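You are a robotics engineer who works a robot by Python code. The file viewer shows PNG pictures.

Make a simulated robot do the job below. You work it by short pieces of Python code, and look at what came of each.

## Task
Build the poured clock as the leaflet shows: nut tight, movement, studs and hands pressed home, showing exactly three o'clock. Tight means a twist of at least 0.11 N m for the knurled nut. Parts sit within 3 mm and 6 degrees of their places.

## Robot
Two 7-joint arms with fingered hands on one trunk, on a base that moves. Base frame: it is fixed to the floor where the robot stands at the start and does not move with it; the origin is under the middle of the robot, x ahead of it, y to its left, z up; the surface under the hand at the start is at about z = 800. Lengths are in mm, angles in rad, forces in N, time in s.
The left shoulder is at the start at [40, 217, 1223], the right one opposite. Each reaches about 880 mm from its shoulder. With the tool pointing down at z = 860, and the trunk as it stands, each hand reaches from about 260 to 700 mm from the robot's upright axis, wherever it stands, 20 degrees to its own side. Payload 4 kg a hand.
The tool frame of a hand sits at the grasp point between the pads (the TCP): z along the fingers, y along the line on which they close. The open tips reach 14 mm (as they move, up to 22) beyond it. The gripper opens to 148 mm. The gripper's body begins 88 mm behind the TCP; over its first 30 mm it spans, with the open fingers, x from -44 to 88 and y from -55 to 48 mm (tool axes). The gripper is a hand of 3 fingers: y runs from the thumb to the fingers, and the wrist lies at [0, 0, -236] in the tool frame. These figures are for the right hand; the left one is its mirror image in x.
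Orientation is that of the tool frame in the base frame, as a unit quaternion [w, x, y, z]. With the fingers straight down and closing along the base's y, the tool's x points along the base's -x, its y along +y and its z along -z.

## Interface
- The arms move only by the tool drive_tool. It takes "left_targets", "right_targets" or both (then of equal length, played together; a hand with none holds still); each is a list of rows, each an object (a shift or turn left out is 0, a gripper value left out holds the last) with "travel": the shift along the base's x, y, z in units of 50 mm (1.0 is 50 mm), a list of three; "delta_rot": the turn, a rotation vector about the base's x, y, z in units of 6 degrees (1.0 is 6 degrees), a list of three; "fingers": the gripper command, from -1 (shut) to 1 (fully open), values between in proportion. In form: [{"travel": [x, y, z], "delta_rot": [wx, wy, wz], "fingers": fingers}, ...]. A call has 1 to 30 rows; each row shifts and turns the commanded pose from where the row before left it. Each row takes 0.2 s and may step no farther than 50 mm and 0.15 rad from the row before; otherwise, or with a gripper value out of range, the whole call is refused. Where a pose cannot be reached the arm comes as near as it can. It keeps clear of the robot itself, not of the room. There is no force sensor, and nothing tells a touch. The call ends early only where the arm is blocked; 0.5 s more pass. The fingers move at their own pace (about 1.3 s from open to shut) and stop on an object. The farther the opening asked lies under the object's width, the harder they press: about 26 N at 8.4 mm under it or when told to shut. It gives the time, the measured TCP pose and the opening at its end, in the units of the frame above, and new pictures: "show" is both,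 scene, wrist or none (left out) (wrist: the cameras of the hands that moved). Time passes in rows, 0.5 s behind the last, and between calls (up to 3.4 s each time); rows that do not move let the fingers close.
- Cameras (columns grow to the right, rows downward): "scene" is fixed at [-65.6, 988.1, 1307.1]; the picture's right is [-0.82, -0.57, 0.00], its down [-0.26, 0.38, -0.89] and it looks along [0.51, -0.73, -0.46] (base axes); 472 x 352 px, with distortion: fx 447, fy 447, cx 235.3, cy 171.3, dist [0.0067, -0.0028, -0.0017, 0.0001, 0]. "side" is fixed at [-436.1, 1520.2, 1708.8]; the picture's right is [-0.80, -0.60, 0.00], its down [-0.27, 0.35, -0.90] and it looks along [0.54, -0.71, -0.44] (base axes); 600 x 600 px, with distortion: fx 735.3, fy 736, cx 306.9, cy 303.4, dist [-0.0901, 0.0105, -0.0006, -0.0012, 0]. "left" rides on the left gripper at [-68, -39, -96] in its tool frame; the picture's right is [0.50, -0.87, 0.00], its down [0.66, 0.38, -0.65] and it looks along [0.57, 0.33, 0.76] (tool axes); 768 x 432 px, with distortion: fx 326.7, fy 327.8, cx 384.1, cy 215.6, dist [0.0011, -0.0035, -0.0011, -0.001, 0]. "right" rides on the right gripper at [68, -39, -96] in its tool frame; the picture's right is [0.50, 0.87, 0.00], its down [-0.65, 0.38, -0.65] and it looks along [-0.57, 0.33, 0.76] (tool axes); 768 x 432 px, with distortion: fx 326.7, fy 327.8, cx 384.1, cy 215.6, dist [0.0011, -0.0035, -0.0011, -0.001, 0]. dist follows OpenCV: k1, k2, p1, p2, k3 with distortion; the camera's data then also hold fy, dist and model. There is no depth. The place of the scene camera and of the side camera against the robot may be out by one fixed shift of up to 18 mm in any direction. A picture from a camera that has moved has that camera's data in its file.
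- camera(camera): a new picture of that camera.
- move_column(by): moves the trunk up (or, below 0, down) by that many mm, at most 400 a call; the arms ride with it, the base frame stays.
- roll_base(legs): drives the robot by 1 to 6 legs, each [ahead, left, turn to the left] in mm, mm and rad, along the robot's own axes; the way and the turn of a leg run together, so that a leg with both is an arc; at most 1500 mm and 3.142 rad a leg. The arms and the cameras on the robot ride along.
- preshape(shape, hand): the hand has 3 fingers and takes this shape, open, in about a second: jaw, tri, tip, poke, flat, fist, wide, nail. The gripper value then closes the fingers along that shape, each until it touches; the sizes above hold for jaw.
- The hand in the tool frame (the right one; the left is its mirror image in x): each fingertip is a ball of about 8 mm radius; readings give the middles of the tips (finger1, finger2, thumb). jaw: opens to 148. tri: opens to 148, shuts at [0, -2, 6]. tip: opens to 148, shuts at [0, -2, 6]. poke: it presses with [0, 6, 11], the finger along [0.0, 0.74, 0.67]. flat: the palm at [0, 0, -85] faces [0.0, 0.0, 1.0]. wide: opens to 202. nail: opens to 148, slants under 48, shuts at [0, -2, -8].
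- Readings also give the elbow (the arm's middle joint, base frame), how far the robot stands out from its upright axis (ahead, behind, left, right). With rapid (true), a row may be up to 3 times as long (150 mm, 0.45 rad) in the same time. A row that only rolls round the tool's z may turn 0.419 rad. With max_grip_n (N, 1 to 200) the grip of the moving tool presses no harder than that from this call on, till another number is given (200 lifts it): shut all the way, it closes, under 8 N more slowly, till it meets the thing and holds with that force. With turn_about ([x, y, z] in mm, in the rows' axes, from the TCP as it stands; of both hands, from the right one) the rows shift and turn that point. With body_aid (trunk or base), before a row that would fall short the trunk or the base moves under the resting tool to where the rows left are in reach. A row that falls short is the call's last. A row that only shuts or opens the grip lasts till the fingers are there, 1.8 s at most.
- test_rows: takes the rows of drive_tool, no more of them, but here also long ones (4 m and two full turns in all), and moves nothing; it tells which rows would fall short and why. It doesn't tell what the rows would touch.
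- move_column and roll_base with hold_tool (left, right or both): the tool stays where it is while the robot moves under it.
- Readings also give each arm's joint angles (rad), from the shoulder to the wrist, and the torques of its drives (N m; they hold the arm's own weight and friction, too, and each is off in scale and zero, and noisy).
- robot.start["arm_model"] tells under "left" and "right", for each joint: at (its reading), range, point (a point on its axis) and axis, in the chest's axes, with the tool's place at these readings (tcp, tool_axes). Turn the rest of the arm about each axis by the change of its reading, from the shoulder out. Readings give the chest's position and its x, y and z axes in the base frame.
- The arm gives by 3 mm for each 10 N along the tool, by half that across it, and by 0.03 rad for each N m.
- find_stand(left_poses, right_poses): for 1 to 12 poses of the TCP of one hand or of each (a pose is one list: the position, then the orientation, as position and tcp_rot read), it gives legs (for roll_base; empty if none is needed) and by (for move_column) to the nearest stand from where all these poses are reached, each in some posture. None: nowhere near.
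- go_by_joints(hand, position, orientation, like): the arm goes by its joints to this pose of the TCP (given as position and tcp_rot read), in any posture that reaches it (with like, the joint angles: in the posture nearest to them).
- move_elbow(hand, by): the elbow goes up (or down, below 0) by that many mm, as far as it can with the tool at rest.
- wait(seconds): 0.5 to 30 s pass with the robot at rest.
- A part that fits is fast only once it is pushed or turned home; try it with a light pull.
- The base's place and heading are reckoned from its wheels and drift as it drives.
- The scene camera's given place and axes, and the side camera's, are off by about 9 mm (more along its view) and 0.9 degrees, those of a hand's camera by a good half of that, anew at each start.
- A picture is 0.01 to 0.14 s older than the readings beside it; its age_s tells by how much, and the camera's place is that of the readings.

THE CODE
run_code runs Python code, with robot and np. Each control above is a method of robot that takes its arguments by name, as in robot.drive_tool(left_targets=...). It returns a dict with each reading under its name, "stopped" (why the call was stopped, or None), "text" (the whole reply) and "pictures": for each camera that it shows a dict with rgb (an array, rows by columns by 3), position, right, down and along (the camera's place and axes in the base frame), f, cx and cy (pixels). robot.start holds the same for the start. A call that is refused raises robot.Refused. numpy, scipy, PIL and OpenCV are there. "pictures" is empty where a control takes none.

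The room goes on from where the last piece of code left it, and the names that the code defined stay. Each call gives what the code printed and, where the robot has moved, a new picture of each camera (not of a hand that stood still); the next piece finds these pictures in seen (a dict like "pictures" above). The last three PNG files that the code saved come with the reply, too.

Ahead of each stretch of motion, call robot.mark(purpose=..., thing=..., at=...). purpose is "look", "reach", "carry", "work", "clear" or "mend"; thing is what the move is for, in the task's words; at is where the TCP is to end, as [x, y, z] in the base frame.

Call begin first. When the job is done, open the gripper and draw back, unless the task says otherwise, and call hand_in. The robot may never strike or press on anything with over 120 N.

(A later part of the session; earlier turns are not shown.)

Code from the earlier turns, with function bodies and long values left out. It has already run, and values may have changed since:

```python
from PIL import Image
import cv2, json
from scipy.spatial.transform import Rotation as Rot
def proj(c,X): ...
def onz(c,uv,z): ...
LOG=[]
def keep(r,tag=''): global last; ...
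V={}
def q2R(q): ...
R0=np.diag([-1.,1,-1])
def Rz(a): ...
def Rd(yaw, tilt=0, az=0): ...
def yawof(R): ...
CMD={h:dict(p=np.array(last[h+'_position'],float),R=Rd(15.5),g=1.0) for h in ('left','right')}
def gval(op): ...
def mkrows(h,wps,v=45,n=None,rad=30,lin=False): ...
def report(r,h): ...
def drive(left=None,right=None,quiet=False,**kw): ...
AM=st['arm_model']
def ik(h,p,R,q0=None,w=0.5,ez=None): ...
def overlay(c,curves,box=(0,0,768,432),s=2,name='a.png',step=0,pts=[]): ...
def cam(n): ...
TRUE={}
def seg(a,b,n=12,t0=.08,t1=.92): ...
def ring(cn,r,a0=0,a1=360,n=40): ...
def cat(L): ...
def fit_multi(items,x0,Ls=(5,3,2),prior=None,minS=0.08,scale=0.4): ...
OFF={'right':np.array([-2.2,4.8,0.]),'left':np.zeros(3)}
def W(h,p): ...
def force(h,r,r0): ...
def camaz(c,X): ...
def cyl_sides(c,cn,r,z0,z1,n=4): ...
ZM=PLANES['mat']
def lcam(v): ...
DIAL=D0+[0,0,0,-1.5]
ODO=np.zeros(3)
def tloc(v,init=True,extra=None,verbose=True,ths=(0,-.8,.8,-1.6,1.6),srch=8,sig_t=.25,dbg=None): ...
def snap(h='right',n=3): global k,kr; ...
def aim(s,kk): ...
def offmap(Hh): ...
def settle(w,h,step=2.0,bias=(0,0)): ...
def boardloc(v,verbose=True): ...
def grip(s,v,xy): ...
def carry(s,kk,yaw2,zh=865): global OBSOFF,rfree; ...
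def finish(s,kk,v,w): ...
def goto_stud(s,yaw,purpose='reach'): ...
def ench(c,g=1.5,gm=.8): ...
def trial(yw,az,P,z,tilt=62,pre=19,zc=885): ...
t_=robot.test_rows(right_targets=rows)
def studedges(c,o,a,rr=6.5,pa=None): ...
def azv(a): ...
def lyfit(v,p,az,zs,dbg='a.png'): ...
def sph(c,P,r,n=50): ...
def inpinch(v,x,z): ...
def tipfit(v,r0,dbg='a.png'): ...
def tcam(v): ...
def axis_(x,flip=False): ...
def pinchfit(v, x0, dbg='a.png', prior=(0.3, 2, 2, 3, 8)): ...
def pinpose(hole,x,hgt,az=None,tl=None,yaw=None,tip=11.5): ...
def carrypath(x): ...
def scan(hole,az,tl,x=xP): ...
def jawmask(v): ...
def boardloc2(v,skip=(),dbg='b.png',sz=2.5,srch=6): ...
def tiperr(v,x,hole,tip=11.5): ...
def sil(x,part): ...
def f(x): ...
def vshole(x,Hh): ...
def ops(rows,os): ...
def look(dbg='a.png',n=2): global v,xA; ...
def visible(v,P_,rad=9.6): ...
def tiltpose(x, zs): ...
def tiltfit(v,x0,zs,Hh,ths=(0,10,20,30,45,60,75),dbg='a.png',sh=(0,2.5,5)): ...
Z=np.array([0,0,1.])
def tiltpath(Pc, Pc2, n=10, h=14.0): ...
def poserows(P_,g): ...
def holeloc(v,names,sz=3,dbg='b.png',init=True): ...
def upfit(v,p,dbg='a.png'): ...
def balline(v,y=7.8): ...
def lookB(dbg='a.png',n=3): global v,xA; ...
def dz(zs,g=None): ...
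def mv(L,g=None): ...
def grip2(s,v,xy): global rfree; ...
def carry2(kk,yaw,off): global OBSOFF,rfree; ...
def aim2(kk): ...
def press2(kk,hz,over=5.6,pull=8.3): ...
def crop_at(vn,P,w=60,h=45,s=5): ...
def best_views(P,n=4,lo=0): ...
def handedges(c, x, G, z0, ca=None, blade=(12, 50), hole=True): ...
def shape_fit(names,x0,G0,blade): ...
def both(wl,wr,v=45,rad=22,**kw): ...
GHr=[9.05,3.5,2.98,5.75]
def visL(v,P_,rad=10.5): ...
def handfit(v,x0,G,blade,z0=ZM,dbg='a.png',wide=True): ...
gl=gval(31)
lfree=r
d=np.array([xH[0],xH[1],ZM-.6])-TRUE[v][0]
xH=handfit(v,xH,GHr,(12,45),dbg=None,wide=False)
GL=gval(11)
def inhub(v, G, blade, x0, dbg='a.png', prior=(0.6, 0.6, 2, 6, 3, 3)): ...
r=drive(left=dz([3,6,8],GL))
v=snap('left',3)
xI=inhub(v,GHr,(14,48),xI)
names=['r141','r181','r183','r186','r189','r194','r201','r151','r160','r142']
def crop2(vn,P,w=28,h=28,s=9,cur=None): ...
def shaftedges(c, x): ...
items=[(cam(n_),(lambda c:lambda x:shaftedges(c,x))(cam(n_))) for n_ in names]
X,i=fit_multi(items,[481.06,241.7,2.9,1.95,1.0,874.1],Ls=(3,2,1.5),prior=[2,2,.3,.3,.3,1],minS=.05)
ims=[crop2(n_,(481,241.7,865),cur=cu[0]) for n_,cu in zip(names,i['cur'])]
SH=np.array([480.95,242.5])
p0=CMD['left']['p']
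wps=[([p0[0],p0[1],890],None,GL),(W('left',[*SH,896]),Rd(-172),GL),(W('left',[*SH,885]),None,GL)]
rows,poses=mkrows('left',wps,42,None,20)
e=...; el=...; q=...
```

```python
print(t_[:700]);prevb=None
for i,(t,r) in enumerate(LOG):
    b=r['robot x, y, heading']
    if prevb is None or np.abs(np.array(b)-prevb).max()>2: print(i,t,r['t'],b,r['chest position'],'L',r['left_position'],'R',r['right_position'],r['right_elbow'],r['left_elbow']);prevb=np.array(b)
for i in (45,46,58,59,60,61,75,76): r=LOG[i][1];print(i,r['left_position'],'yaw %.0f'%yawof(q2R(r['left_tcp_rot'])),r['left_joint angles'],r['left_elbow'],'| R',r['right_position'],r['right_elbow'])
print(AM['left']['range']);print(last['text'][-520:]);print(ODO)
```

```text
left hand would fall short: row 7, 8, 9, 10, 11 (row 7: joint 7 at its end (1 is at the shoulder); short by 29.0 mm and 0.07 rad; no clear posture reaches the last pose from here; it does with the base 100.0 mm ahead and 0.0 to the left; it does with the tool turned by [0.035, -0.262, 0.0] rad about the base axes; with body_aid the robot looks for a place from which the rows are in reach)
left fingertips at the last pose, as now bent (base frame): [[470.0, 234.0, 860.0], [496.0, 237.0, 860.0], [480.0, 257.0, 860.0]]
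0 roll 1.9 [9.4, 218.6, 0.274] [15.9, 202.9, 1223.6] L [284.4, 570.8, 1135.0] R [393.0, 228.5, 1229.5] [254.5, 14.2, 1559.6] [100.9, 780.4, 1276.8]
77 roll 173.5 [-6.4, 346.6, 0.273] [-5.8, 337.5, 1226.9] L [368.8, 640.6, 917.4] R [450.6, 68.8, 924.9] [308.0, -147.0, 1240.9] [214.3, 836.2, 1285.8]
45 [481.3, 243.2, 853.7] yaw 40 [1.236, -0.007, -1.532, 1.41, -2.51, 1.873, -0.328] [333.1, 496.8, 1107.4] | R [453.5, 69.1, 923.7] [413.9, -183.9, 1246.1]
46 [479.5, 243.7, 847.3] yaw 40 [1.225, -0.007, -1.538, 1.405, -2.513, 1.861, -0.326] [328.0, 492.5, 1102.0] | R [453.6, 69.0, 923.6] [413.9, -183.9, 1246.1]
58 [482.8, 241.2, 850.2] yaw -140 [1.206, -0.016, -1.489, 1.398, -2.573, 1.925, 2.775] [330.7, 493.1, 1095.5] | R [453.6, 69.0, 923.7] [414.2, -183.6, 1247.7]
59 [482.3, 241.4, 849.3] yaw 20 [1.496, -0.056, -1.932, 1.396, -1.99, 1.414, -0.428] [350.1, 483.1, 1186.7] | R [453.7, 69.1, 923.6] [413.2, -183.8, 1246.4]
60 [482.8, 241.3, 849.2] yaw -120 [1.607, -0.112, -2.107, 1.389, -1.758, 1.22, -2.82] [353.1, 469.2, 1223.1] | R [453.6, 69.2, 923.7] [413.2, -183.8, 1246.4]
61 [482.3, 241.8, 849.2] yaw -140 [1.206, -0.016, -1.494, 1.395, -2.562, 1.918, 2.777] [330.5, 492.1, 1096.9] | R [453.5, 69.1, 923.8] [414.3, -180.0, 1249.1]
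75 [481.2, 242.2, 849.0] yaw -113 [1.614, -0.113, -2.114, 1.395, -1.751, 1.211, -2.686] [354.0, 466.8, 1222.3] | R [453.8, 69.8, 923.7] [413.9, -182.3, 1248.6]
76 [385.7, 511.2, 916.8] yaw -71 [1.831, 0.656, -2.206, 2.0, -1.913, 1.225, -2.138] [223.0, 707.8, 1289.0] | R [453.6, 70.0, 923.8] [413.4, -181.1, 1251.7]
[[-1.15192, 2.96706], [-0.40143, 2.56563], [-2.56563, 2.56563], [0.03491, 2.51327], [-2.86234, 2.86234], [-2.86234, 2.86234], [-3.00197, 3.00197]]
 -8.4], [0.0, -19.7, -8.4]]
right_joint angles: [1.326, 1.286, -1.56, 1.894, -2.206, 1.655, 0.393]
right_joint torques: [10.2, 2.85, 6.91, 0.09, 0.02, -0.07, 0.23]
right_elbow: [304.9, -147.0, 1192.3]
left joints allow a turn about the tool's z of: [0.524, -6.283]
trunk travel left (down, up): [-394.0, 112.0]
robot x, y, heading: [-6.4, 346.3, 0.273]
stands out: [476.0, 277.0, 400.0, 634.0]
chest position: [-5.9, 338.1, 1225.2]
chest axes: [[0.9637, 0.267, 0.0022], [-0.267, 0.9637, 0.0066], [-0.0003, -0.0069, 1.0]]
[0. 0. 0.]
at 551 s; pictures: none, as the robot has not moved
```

```python
def ik_shift(h,p,R,sh,q0):
    return ik(h,np.array(p)-np.r_[sh,0],R,q0)
for fr in (.7,.85,1.):
    sh=np.array([15.8,-127.7])*fr;q=np.array(last['right_joint angles'])
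    for u in np.linspace(0,1,8): q,e,el=ik_shift('right',last['right_position'],CMD['right']['R'],sh*u,q)
    el=el+np.r_[sh,0];s1='R elbow %s wall %.0f'%(el.round(),el[1]+313-.133*(el[0]-400))
    out=[]
    for P_,yw,q0 in (([481,242,857],188,LOG[58][1]['left_joint angles']),([481,242,890],188,LOG[58][1]['left_joint angles']),([481,242,865],158,LOG[58][1]['left_joint angles'])):
        q,e,el=ik_shift('left',P_,Rd(yw),sh,q0);out.append((q.round(2).tolist(),round(e,1)))
    print(fr,s1,out)
```

```text
0.7 R elbow [ 362. -201. 1178.] wall 117 [([1.26, -0.15, -1.56, 1.22, -2.45, 1.82, 2.25], np.float64(0.0)), ([1.32, -0.14, -1.54, 1.27, -2.42, 1.88, 2.25], np.float64(0.0)), ([1.31, -0.15, -1.62, 1.24, -2.35, 1.77, 1.77], np.float64(0.0))]
0.85 R elbow [ 375. -209. 1175.] wall 108 [([1.26, -0.09, -1.57, 1.28, -2.45, 1.83, 2.25], np.float64(0.0)), ([1.32, -0.08, -1.55, 1.33, -2.42, 1.88, 2.25], np.float64(0.0)), ([1.31, -0.09, -1.63, 1.3, -2.35, 1.77, 1.77], np.float64(0.0))]
1.0 R elbow [ 387. -215. 1172.] wall 100 [([1.26, -0.04, -1.57, 1.34, -2.44, 1.82, 2.25], np.float64(0.0)), ([1.32, -0.03, -1.55, 1.38, -2.42, 1.88, 2.25], np.float64(0.0)), ([1.32, -0.04, -1.63, 1.35, -2.35, 1.76, 1.78], np.float64(0.0))]
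at 551 s; pictures: none, as the robot has not moved
```

```python
robot.mark(purpose='carry',thing='hour hand',at=[481.,242.,885.])
D=893-CMD['left']['p'][2]
rows=[dict(travel=[0,0,D*u/50],delta_rot=[0,0,w/6],fingers=GL) for u,w in ((.2,0),(.3,2),(.3,6),(.2,8))]
rows+=[dict(travel=[0,0,0],delta_rot=[0,0,w/6],fingers=GL) for w in (14,20,23,23,23,23,23,23,20,14,6)]
t_=robot.test_rows(left_targets=rows)['text'];assert t_.startswith('every'),t_
r=drive(left=rows);b0=np.array(r['robot x, y, heading'])
r=keep(robot.roll_base(legs=[[-15.4,-102,0]],hold_tool='right'),'roll');b1=np.array(r['robot x, y, heading']);print(r['stopped'],b0,b1)
CMD['left']['p']=CMD['left']['p']+np.r_[(b1-b0)[:2],0];report(r,'left');report(r,'right')
v=snap('left',2);xI=inhub(v,GHr,(14,48),xI,'b.png')
```

```text
left t 554.7 stop None pos [337.6 554.3 892.7] err [-0.8  5.9 -0.3] roterr deg [0.3  0.2  0.07] yaw 103.4 open 13.7 
   tips [[-12.9, 7.4, -9.1], [13.3, 7.6, -9.2], [0.2, -15.7, -7.8]] q [1.321, 0.581, -1.604, 2.112, -2.421, 1.854, 0.913] elbow [227.6, 817.1, 1141.9] 
   tau [15.24, 0.45, 6.78, 1.17, -0.04, -0.01, -0.02] chest [-6.0, 338.3, 1225.2]
None [-6.400e+00  3.463e+02  2.730e-01] [ 10.9  246.     0.27]
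left t 557.5 stop None pos [350.1 455.8 891.5] err [-5.6  7.7 -1.5] roterr deg [ 0.12  0.34 -0.09] yaw 103.2 open 13.8 
   tips [[-13.2, 6.9, -7.8], [12.5, 7.7, -8.7], [0.6, -13.8, -8.0]] q [1.326, 0.602, -1.599, 2.14, -2.419, 1.855, 0.916] elbow [235.1, 721.3, 1141.1] 
   tau [15.62, 0.45, 6.51, 1.16, 0.07, 0.01, -0.06] chest [13.7, 234.0, 1221.0]
right t 557.5 stop None pos [500.6  40.4 898. ] err [-0.4  6.9 -1.7] roterr deg [-0.08  0.08 -0.24] yaw 89.8 open 24.2 
   tips [[17.5, 9.7, -7.9], [-17.8, 10.2, -8.4], [0.0, -19.7, -8.4]] q [1.384, 1.077, -1.607, 2.023, -2.278, 1.728, 0.703] elbow [371.6, -196.4, 1181.0] 
   tau [11.94, 1.85, 6.83, 0.08, 0.12, -0.17, 0.2] chest [13.7, 234.0, 1221.0]
l55 in hand [ 4.000e-02 -1.200e-01 -5.100e-01  7.774e+01 -1.851e+01  3.400e-01] sd [0.54 0.37 0.7  1.3  1.61 0.8 ] inl 0.62 n 69 open 13.8
at 558 s; pictures: scene, right, left, side, b.png
```

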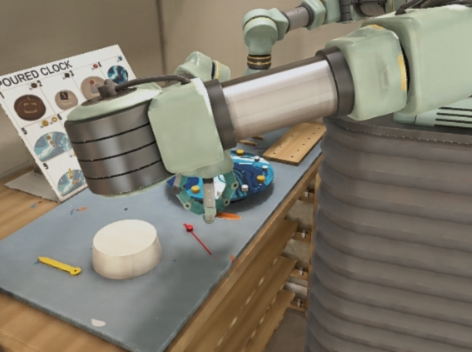

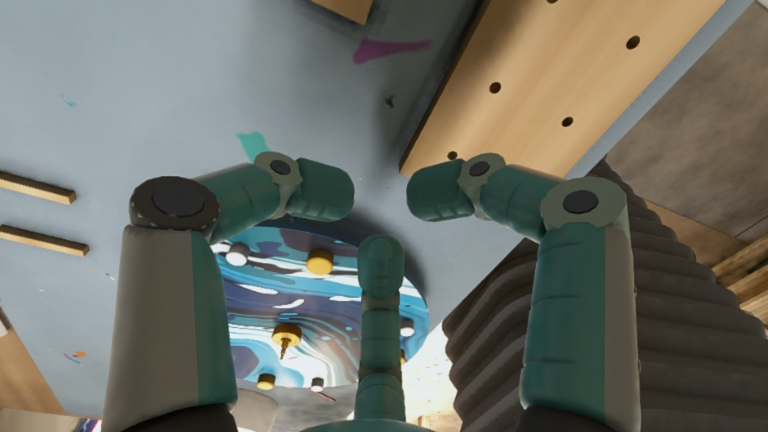

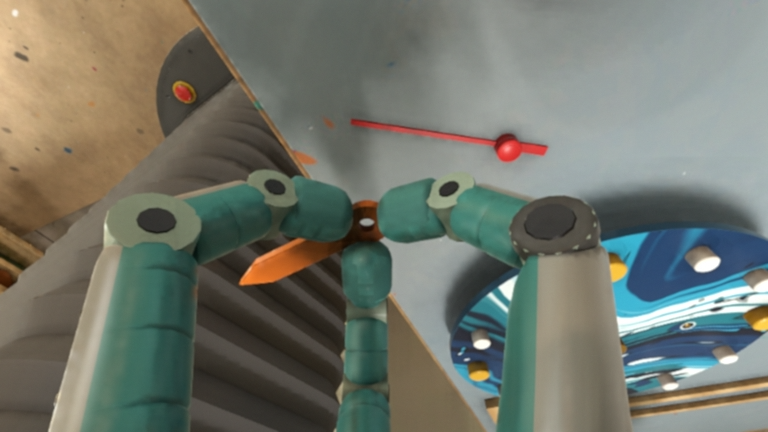

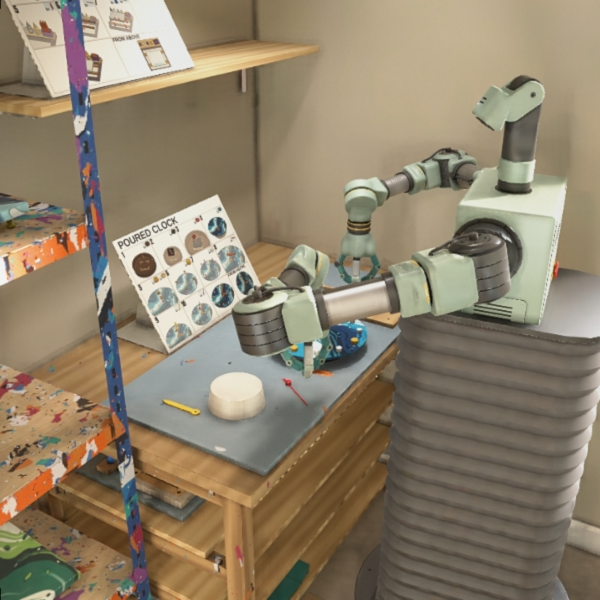

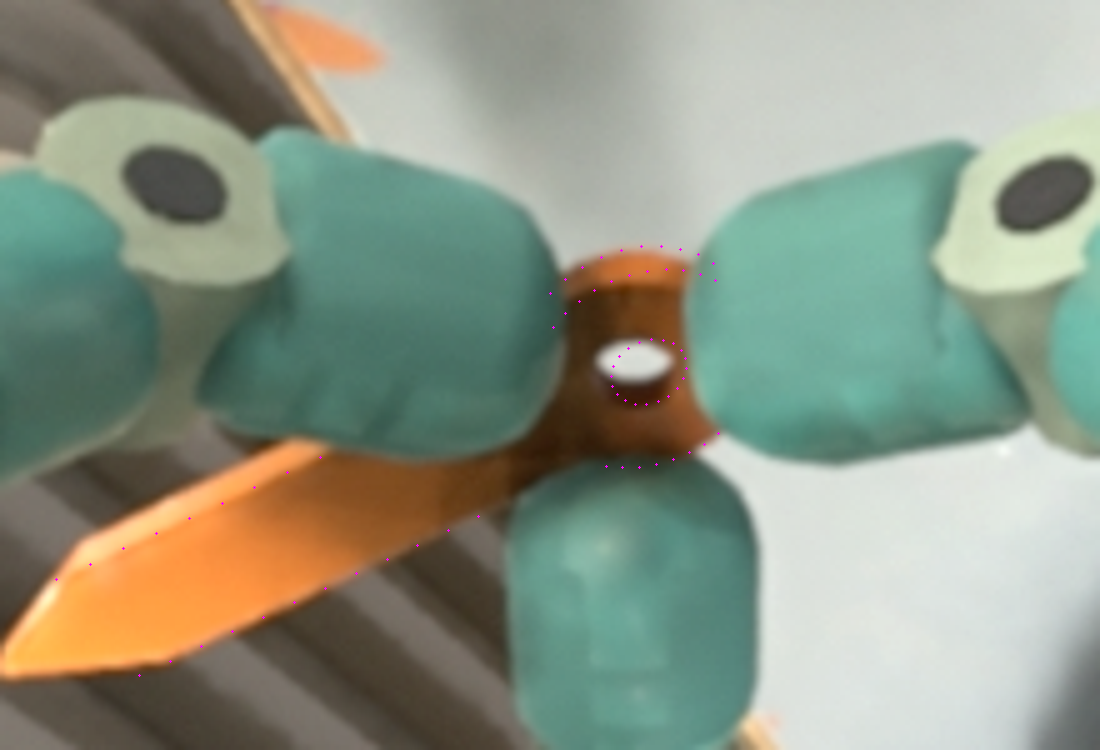

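```python
c=cam('l51');print([ (onz(c,u,ZM+3.5)[:2]-[335.58,554.6])@np.c_[azv(-33.8)[:2],azv(56.2)[:2]] for u in ((230+83/4-.5,100+660/4-.5),(230+208/4-.5,100+650/4-.5),(230+131/4-.5,100+583/4-.5))])
def handmodel(c,G,L1,L2,ca,b0=14):
    R_,T,rh,w=G;P_,T_=handedges(c,[0,0,ca[1]],G,0.,ca,(b0,L1));a=azv(ca[1]);n=azv(ca[1]+90);L=[(P_,T_)]
    for sg in (1,-1): L.append(seg(a*L1+sg*w*n+[0,0,T],a*L2+[0,0,T],7))
    ca0=ca[0];L.append(ring((0,0,0),rh,ca0+130,ca0+230,8));return cat(L)
def inhub(v,G,LL,x0,dbg='a.png',prior=(.5,.5,2,6,6,4),Lss=((5,3),(2,1.5))):
    c=lcam(v);x0=np.array(x0,float);ca=(camaz(c,np.zeros(3)),x0[3]);p,R=TRUE[v];Q=R@R0.T;P0,T0=handmodel(c,G,LL[0],LL[1],ca)
    def m0(x):
        M_=Rot.from_rotvec(np.radians(x[4])*azv(x[3]+90)+np.radians(x[5])*azv(x[3])).as_matrix()@Rz(x[3]-x0[3]);return P0@M_.T+x[:3],T0@M_.T
    best=None
    for dzz in (0,-1.2):
        x=x0+[0,0,dzz,0,0,0];xp=np.r_[0,0,x[2:]]
        for Ls in Lss:
            ok=visL(v,m0(x)[0]@Q.T+p,9.3)
            x,i=fit_multi([(c,lambda x:tuple(q[ok] for q in m0(x)))],np.r_[.5*x[:2],x[2:]],Ls=Ls,prior=list(prior),minS=.04)
        if best is None or i['inl']*i['n']>best[1]['inl']*best[1]['n']: best=(x,i)
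    x,i=best;print(v,'in hand',x.round(2).tolist(),'sd',i['sd'].round(2),'inl %.2f n %d'%(i['inl'],i['n']),'tips z',V[v]['tips'][:,2])
    if dbg: overlay(ench(c,1.4),[i['cur'][0][0]],(230,160,450,300),5,dbg)
    return x
LH=(52,64.5)
for n_,d_ in (('l53',None),('l54','a.png'),('l55','b.png')): xI=inhub(n_,GHr,LH,[0,0,.3,89,0,0],d_)
```

```text
[array([63.5034922 ,  0.28225071]), array([49.88800711,  6.19818241]), array([49.78347998, -6.23032733])]
l53 in hand [0.41, -0.63, 1.27, 90.28, 1.34, -0.32] sd [0.52 0.37 0.69 0.32 0.42 0.67] inl 0.83 n 88 tips z [-8.8 -9.2 -9.1]
l54 in hand [-0.55, 0.19, -0.41, 88.53, -1.19, 0.78] sd [0.45 0.29 0.59 0.32 0.42 0.78] inl 0.80 n 87 tips z [-9.1 -9.2 -9.1]
l55 in hand [0.23, 0.43, -0.3, 87.91, -4.83, 0.2] sd [0.41 0.29 0.55 0.3  0.41 0.78] inl 0.67 n 89 tips z [-7.8 -8.7 -8. ]
at 558 s; pictures: a.png, b.png
```

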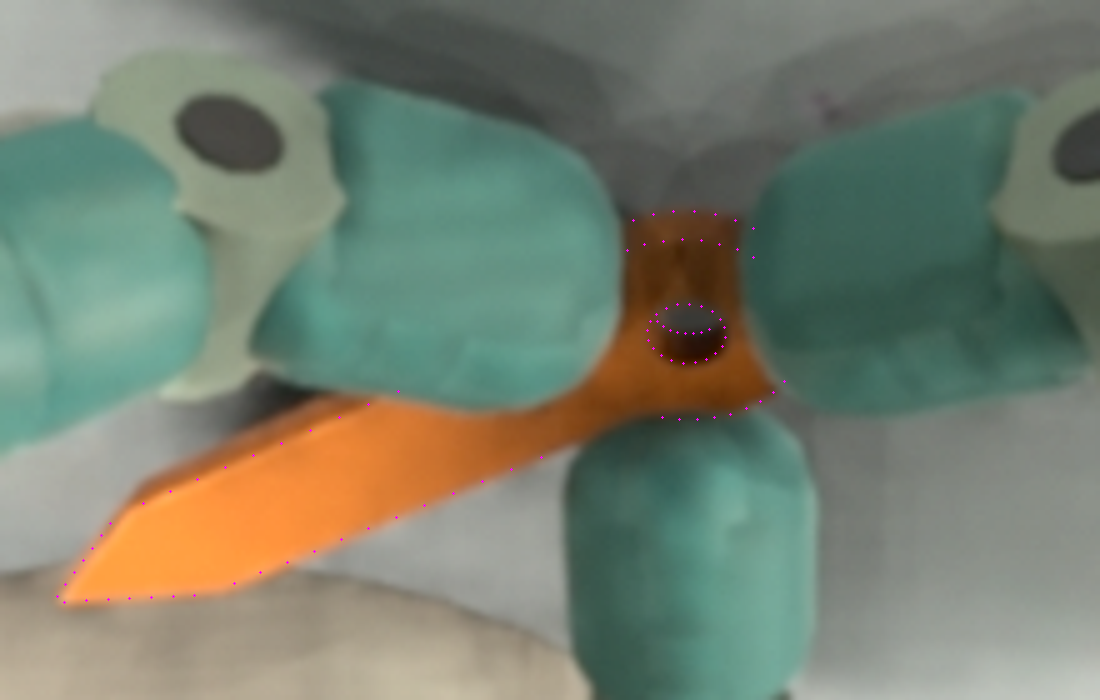

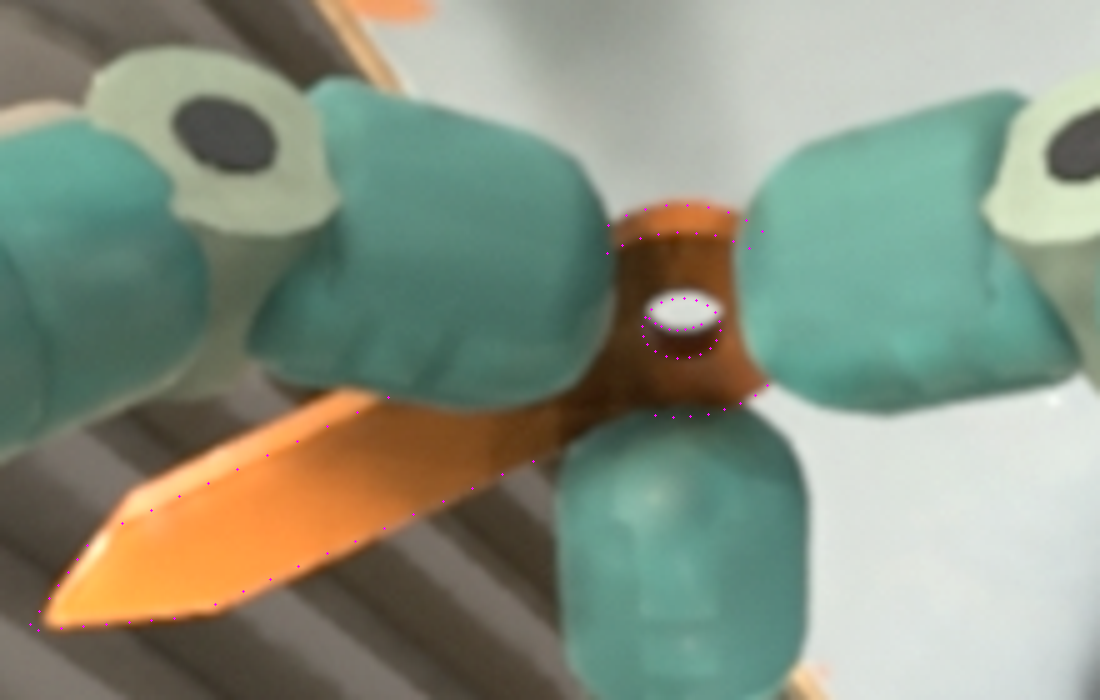

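```python
OFF['left']=np.array([-5.,8.,-1.])
wps=[(W('left',[*SH,893]),Rd(188.5),GL),(W('left',[*SH,884]),None,GL)]
rows,poses=mkrows('left',wps,46,None,8)
t_=robot.test_rows(left_targets=rows+dz([-15,-18],GL))['text'];print(len(rows),t_[:100]);assert t_.startswith('every')
r=drive(left=rows);lfree=r
v=snap('left',2);tloc(v);xI=inhub(v,GHr,LH,xI,'b.png')
def shaftside(v,dbg='a.png',extra=None):
    c=cam(v);u=proj(c,np.r_[SH,868])[0].astype(int)
    cur=[proj(c,np.vstack([ring((*SH,z),r_,n=24)[0] for z,r_ in ((857.4,12.5),(863.5,2.8),(869.6,1.8),(874.4,.9))]))]+([] if extra is None else [extra])
    A_=overlay(ench(c,1.8),cur,(u[0]-28,u[1]-40,u[0]+28,u[1]+50),11,None);B_=overlay(ench(c,1.8),[],(u[0]-28,u[1]-40,u[0]+28,u[1]+50),11,None);Image.fromarray(np.hstack([A_,B_])).save(dbg)
def hubvs(v,x):
    p,R=TRUE[v];Q=R@R0.T;h=p+Q@x[:3];b=Q@azv(x[3]);az=np.degrees(np.arctan2(b[1],b[0]));e=azv(camaz(cam(v),np.r_[SH,865]));n=np.array([-e[1],e[0],0]);w=h-np.r_[SH,0]
    print('hub-shaft',w.round(2),'(to camera %.2f, side %.2f)'%(w@e,w@n),'blade vs 12: %.2f'%((az-DIAL[3]+180)%360-180),'tcp',p.round(2),'OFF',(p-CMD[V[v]['hand']]['p']).round(1));return w,(az-DIAL[3]+180)%360-180
shaftside(v);w,ang=hubvs(v,xI)
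```

```text
13 every row is in reach
left fingertips at the last pose, as now bent (base frame): [[467.0, 232.0, 86
left t 561.5 stop None pos [479.3 240.5 884. ] err [-6.6  6.  -1. ] roterr deg [-0.24  0.1  -0.12] yaw -171.6 open 13.9 
   tips [[-12.6, 5.2, -8.2], [13.1, 7.4, -9.0], [-0.7, -13.3, -8.6]] q [1.293, -0.084, -1.511, 1.377, -2.478, 1.922, 2.274] elbow [337.4, 498.3, 1121.8] 
   tau [18.23, -1.54, 6.83, 1.57, 0.1, 0.01, -0.02] chest [14.6, 231.9, 1221.5]
l56 blocks 120 ncc 0.99 rms 0.29 tcp [478.92 241.31 884.41] corr [ 0.81  1.43  0.22 -0.13  0.02 -0.43] sd [0.05 0.05 0.06] yaw -172.08 tilt [-0.14 -0.39]
l56 in hand [-0.19, -0.16, -0.98, 87.57, -6.89, -1.29] sd [0.41 0.28 0.54 0.38 0.47 0.71] inl 0.71 n 82 tips z [-8.2 -9.  -8.6]
hub-shaft [ -1.87  -1.02 883.43] (to camera 1.24, side 1.73) blade vs 12: -90.98 tcp [478.92 241.31 884.41] OFF [-7.   6.8 -0.6]
at 562 s; pictures: scene, left, side, b.png, a.png
```

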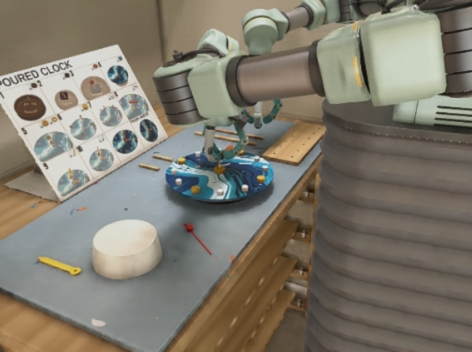

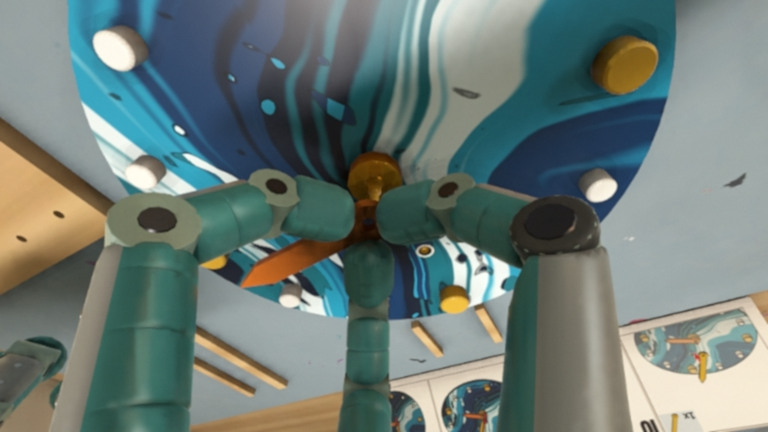

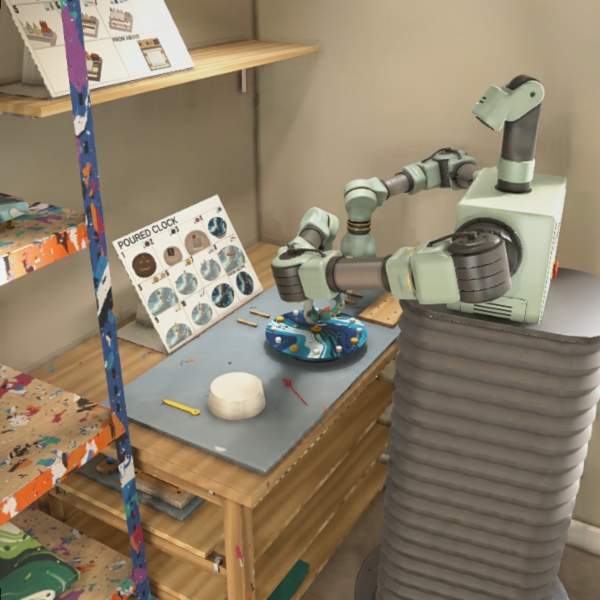

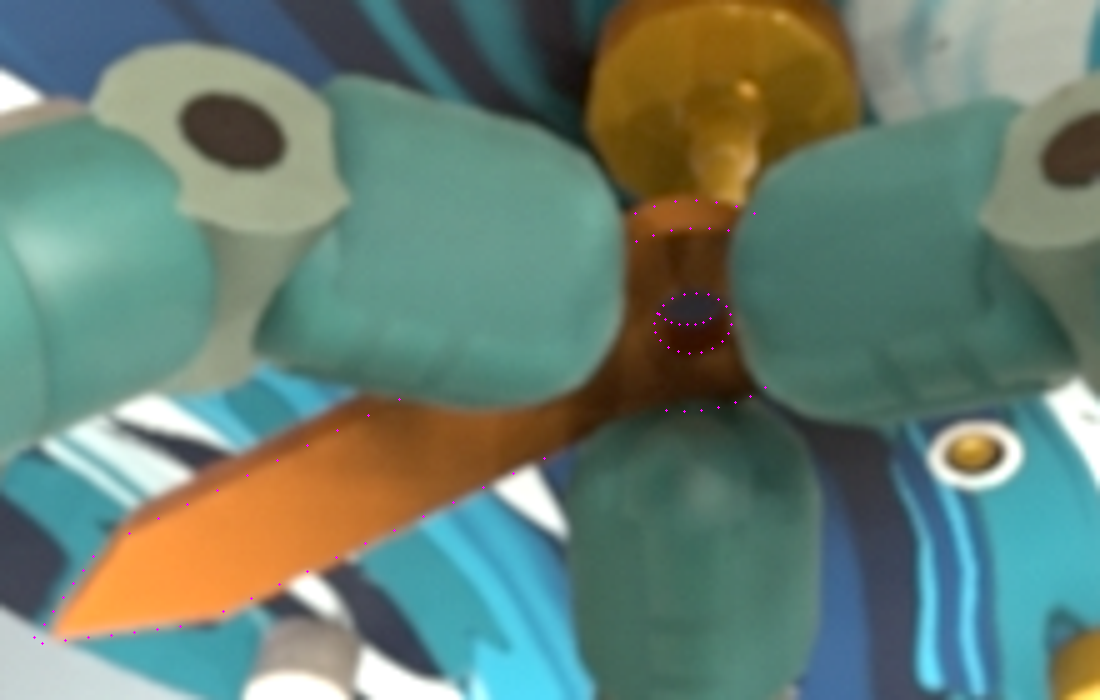

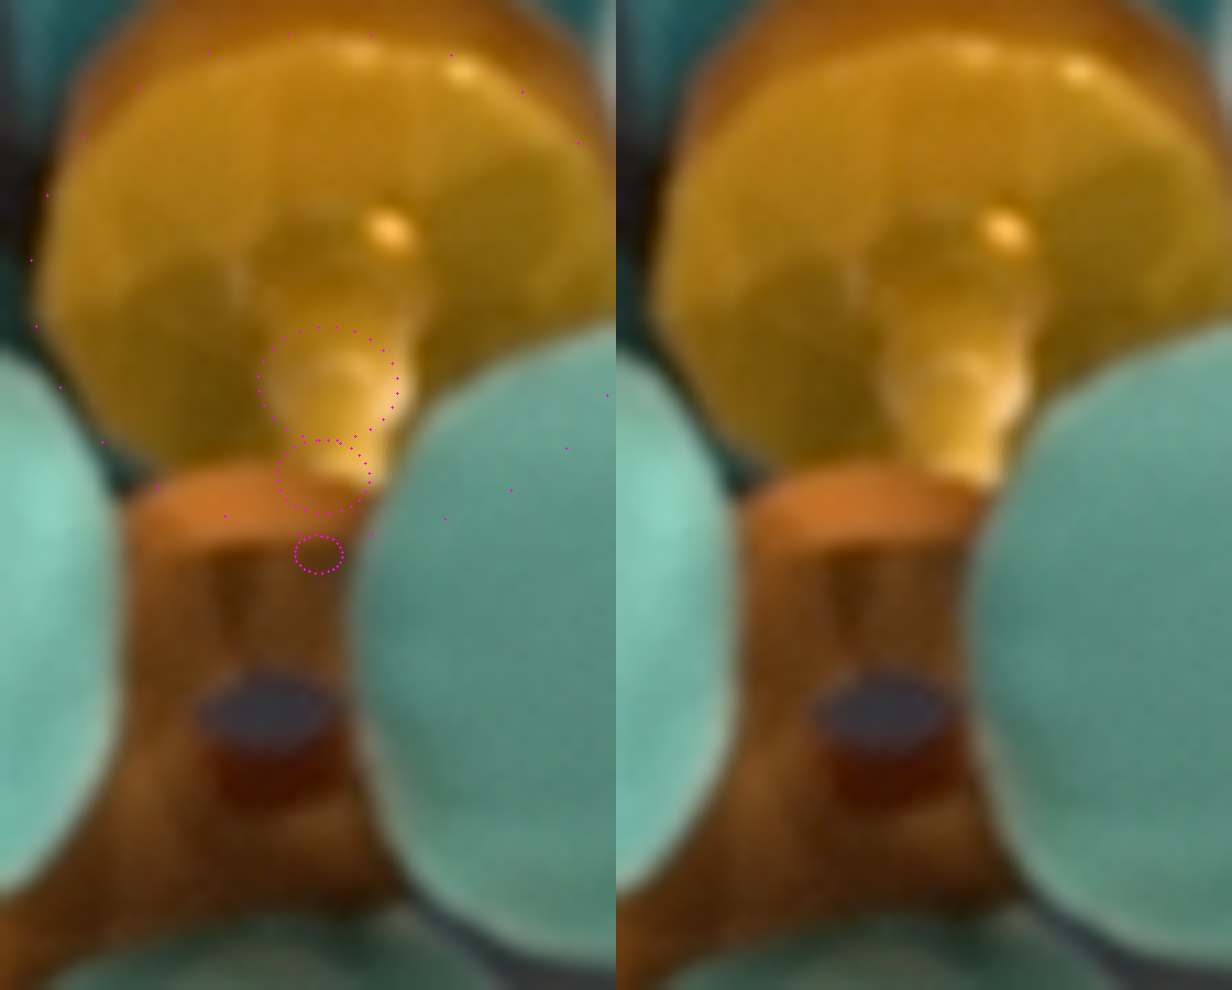

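```python
Image.fromarray(V['l56']['rgb']).resize((1536,864),Image.BICUBIC).save('b.png')
shaftside('l56')
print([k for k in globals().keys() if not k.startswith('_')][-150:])
```

```text
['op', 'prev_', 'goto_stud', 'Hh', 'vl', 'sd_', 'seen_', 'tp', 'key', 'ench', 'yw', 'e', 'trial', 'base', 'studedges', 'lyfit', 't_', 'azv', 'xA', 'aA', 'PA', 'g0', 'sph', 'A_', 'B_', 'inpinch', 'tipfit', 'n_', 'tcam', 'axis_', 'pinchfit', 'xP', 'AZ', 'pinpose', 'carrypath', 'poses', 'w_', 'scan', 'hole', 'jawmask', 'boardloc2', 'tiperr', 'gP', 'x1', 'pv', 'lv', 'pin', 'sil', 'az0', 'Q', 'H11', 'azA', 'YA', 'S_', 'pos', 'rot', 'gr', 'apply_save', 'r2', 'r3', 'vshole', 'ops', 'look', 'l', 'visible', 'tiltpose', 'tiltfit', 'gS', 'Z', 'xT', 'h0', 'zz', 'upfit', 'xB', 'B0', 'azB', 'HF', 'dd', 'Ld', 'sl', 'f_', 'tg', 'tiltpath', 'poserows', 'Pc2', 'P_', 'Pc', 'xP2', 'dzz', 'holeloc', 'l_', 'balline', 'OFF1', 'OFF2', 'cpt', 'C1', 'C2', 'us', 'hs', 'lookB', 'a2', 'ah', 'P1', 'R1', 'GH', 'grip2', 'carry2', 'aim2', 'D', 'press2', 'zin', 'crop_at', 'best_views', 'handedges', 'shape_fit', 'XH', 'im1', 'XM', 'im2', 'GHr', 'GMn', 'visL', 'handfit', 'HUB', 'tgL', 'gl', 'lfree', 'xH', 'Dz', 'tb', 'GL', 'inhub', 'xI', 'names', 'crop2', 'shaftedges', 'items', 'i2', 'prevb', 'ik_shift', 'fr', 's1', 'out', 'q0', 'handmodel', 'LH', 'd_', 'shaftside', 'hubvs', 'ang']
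at 562 s; pictures: b.png, a.png
```

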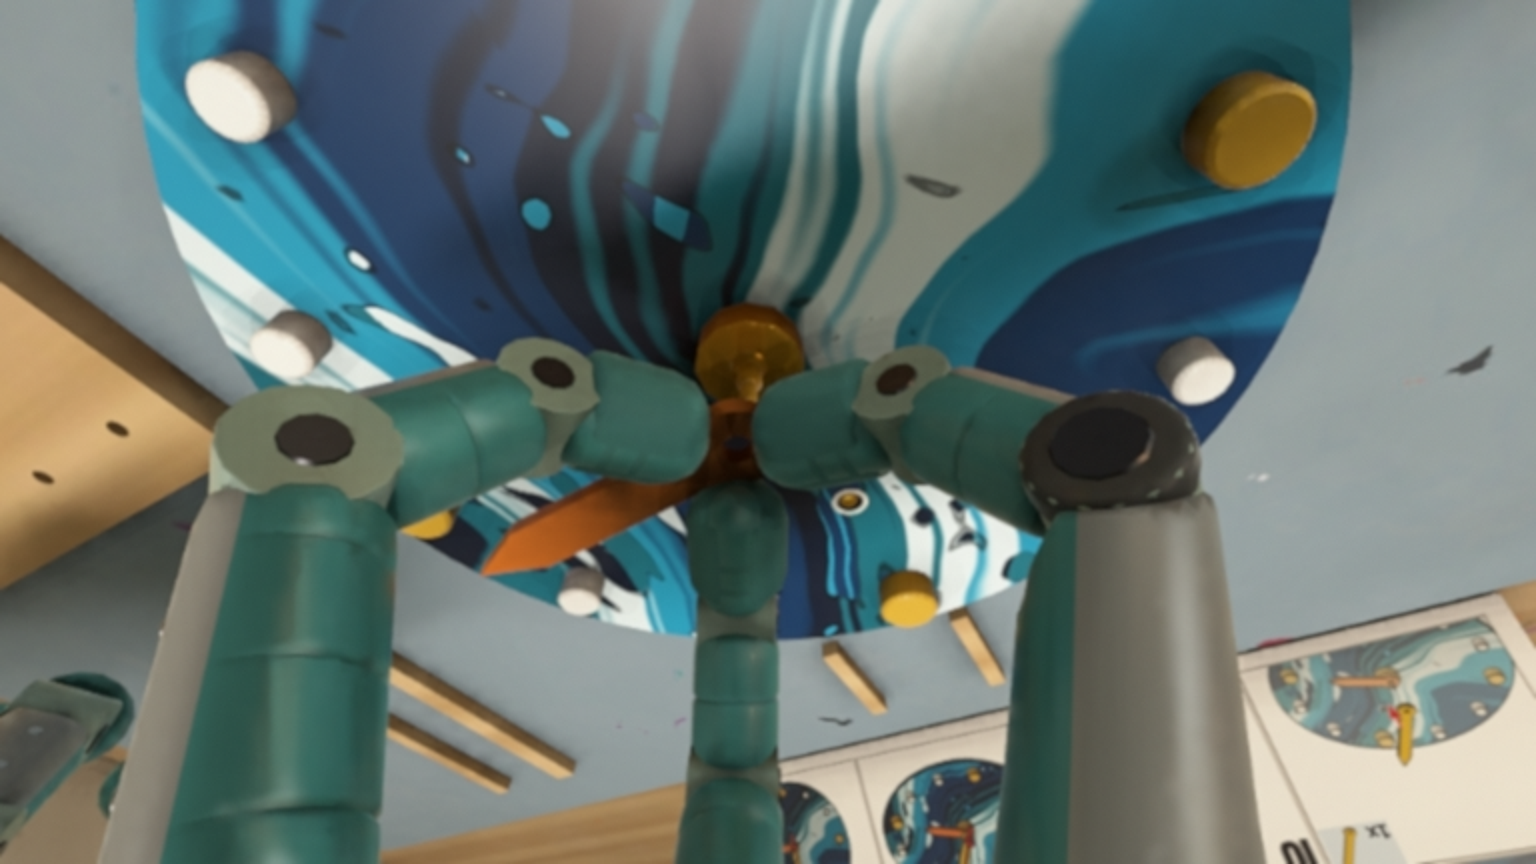

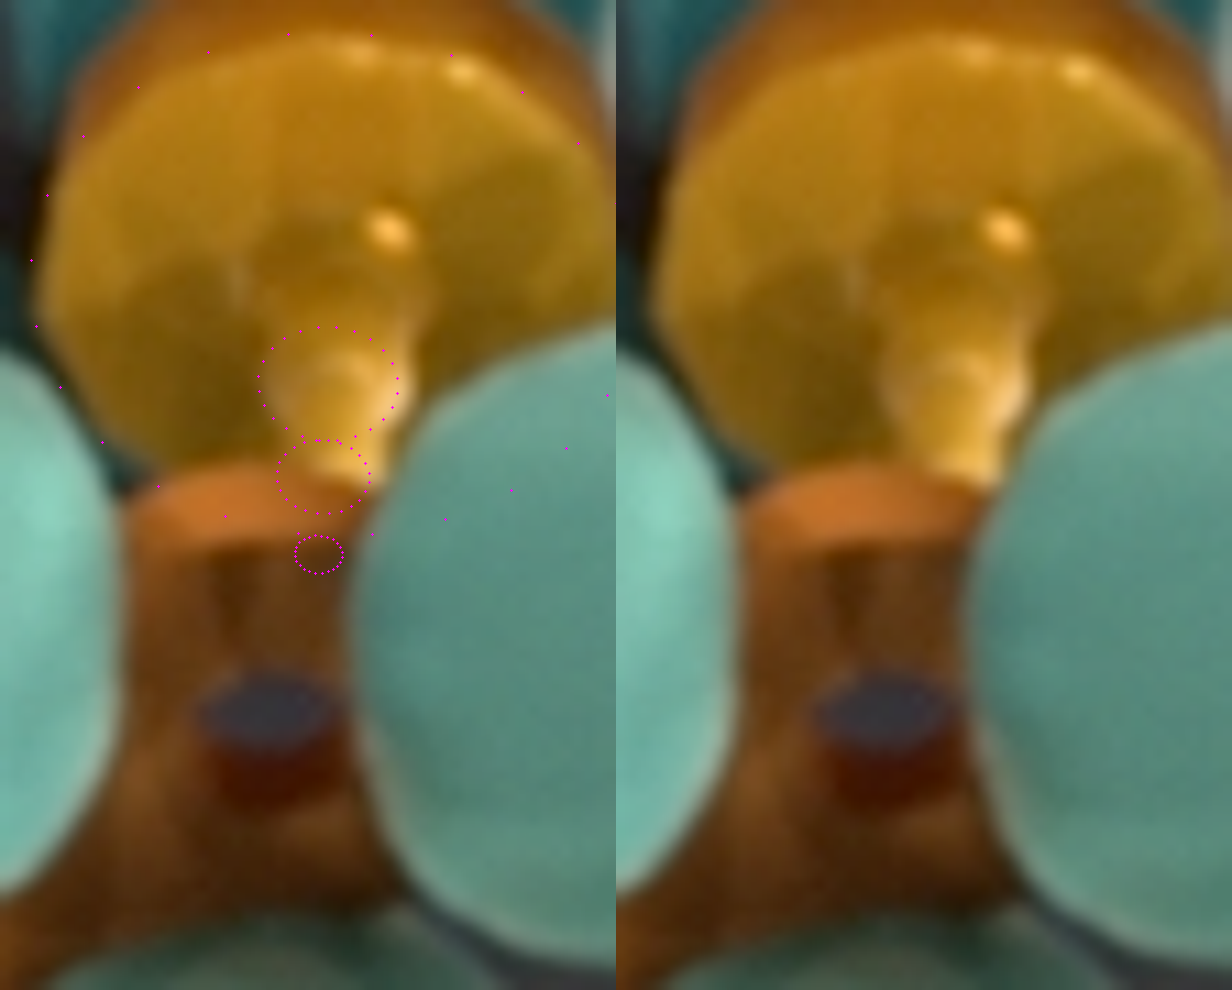

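```python
SH=np.array([481.05,242.8])
robot.mark(purpose='carry',thing='hour hand',at=[488.0,236.0,861.5])
rows=mv([(1.2,.85,-1.5),(.85,.6,-2.5),(0,0,-3),(0,0,-2.5),(0,0,-1)],GL)
rows[0]['delta_rot']=[0,0,.5/6];rows[1]['delta_rot']=[0,0,.5/6]
r=drive(left=rows,max_grip_n=6)
print(force('left',r,lfree))
v=snap('left',2);tloc(v);xI=inhub(v,GHr,(50,63.5),xI,dbg='b.png');hubvs(v,xI);shaftside(v)
```

```text
left t 562.9 stop None pos [479.9 240.7 874.1] err [-8.1  4.8 -0.4] roterr deg [-0.24  0.1  -0.21] yaw -170.7 open 13.9 
   tips [[-12.6, 5.2, -8.2], [13.1, 7.4, -9.0], [-0.7, -13.3, -8.6]] q [1.274, -0.084, -1.517, 1.361, -2.487, 1.908, 2.286] elbow [335.9, 498.6, 1117.9] 
   tau [17.27, -1.62, 6.44, 1.51, 0.01, -0.14, -0.04] chest [14.7, 231.9, 1221.5]
[ 0.6 -0.6 -2.2]
l57 blocks 132 ncc 0.99 rms 0.30 tcp [479.97 242.73 874.28] corr [ 0.11  1.14  0.51 -0.05  0.08 -0.38] sd [0.05 0.04 0.06] yaw -171.00 tilt [-0.24 -0.3 ]
l57 in hand [-0.14, -0.36, -1.12, 86.54, -8.53, -2.02] sd [0.41 0.29 0.55 0.38 0.51 0.72] inl 0.78 n 82 tips z [-8.2 -9.  -8.6]
hub-shaft [-1.0000e+00  2.9000e-01  8.7316e+02] (to camera 1.03, side 0.17) blade vs 12: -90.92 tcp [479.97 242.73 874.28] OFF [-8.   6.8 -0.2]
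at 563 s; pictures: scene, left, side, b.png, a.png
```

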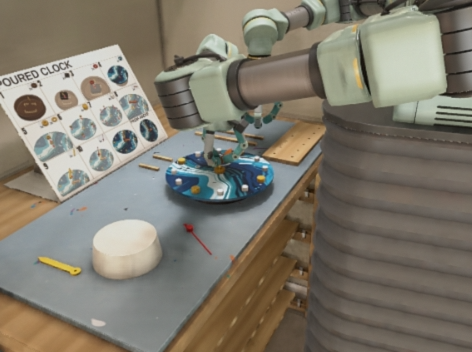

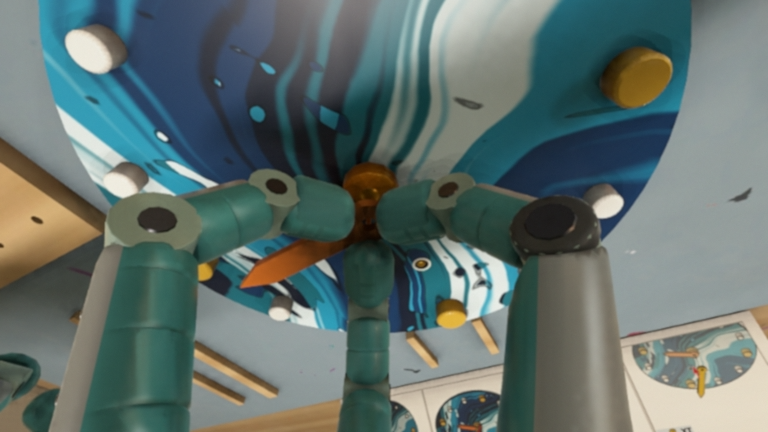

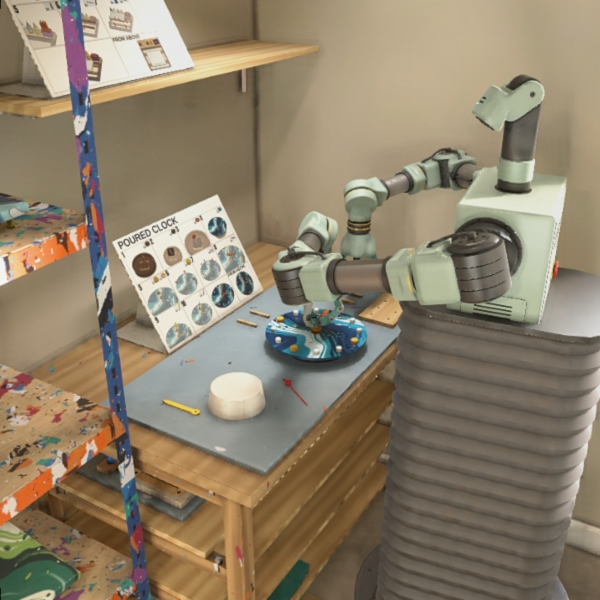

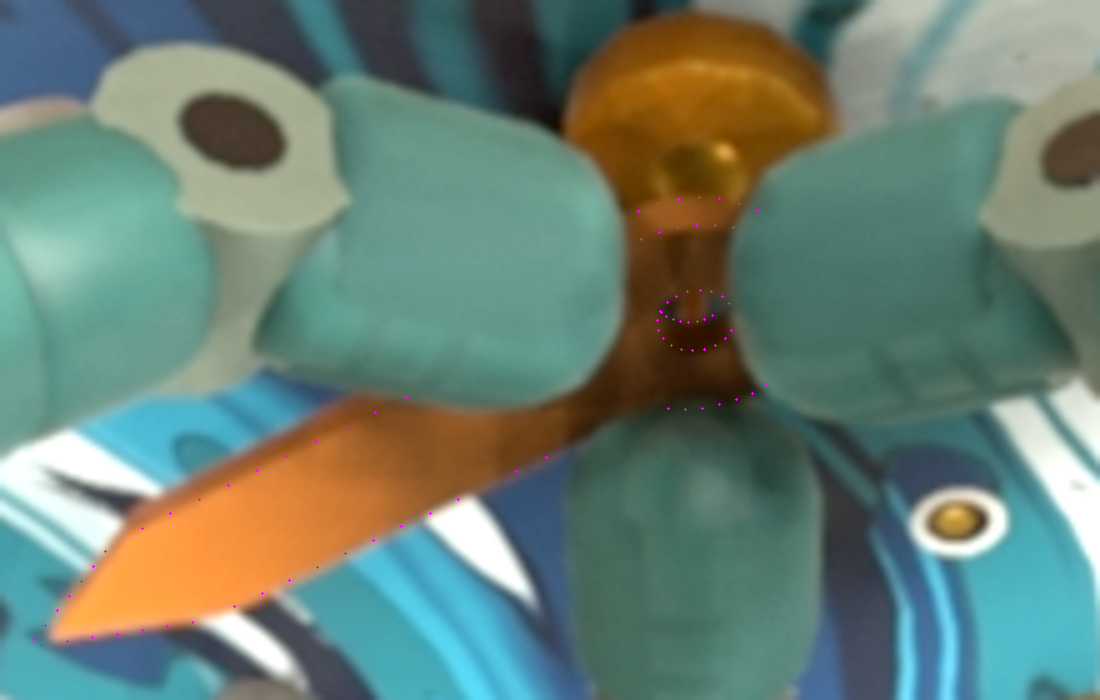

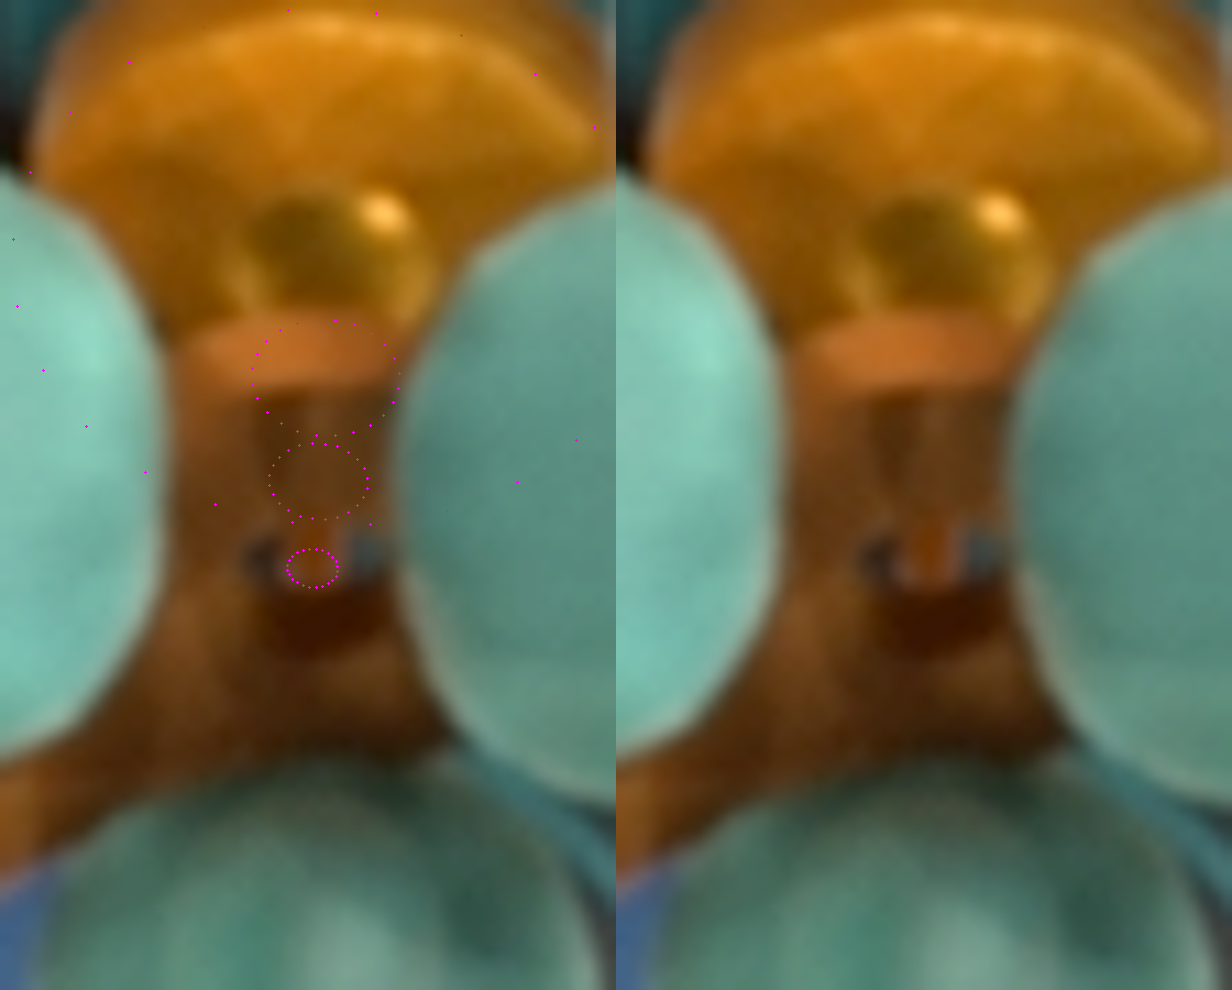

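```python
rows=mv([(.7,-.2,-.8),(.3,-.05,-1.7),(0,0,-2),(0,0,-2)],GL)
rows[0]['delta_rot']=[0,0,.5/6];rows[1]['delta_rot']=[0,0,.4/6]
r=drive(left=rows,max_grip_n=6)
print(force('left',r,lfree))
v=snap('left',2);tloc(v);xI=inhub(v,GHr,(50,63.5),xI,dbg='b.png');hubvs(v,xI);shaftside(v)
```

```text
left t 564.1 stop None pos [481.9 241.4 866.3] err [-7.1  5.7 -1.7] roterr deg [-0.15  0.33  0.04] yaw -169.6 open 13.4 
   tips [[-12.6, 5.2, -8.2], [13.1, 7.4, -9.0], [-0.7, -13.3, -8.6]] q [1.264, -0.089, -1.52, 1.344, -2.494, 1.899, 2.295] elbow [338.9, 494.2, 1114.9] 
   tau [17.48, -2.65, 6.56, 1.62, 0.04, -0.09, -0.05] chest [14.7, 231.9, 1221.5]
[ 0.3 -0.9 -1.6]
l58 blocks 136 ncc 0.99 rms 0.30 tcp [481.08 242.97 867.51] corr [ 0.21  1.98  0.76 -0.07  0.03 -0.46] sd [0.04 0.03 0.05] yaw -170.07 tilt [-0.36 -0.18]
l58 in hand [-0.01, -0.26, -1.2, 86.77, -9.75, -0.6] sd [0.37 0.26 0.5  0.34 0.47 0.79] inl 0.65 n 81 tips z [-8.2 -9.  -8.6]
hub-shaft [-1.0000e-02  4.3000e-01  8.6631e+02] (to camera 0.19, side -0.38) blade vs 12: -89.76 tcp [481.08 242.97 867.51] OFF [-7.9  7.3 -0.5]
at 564 s; pictures: scene, left, side, b.png, a.png
```

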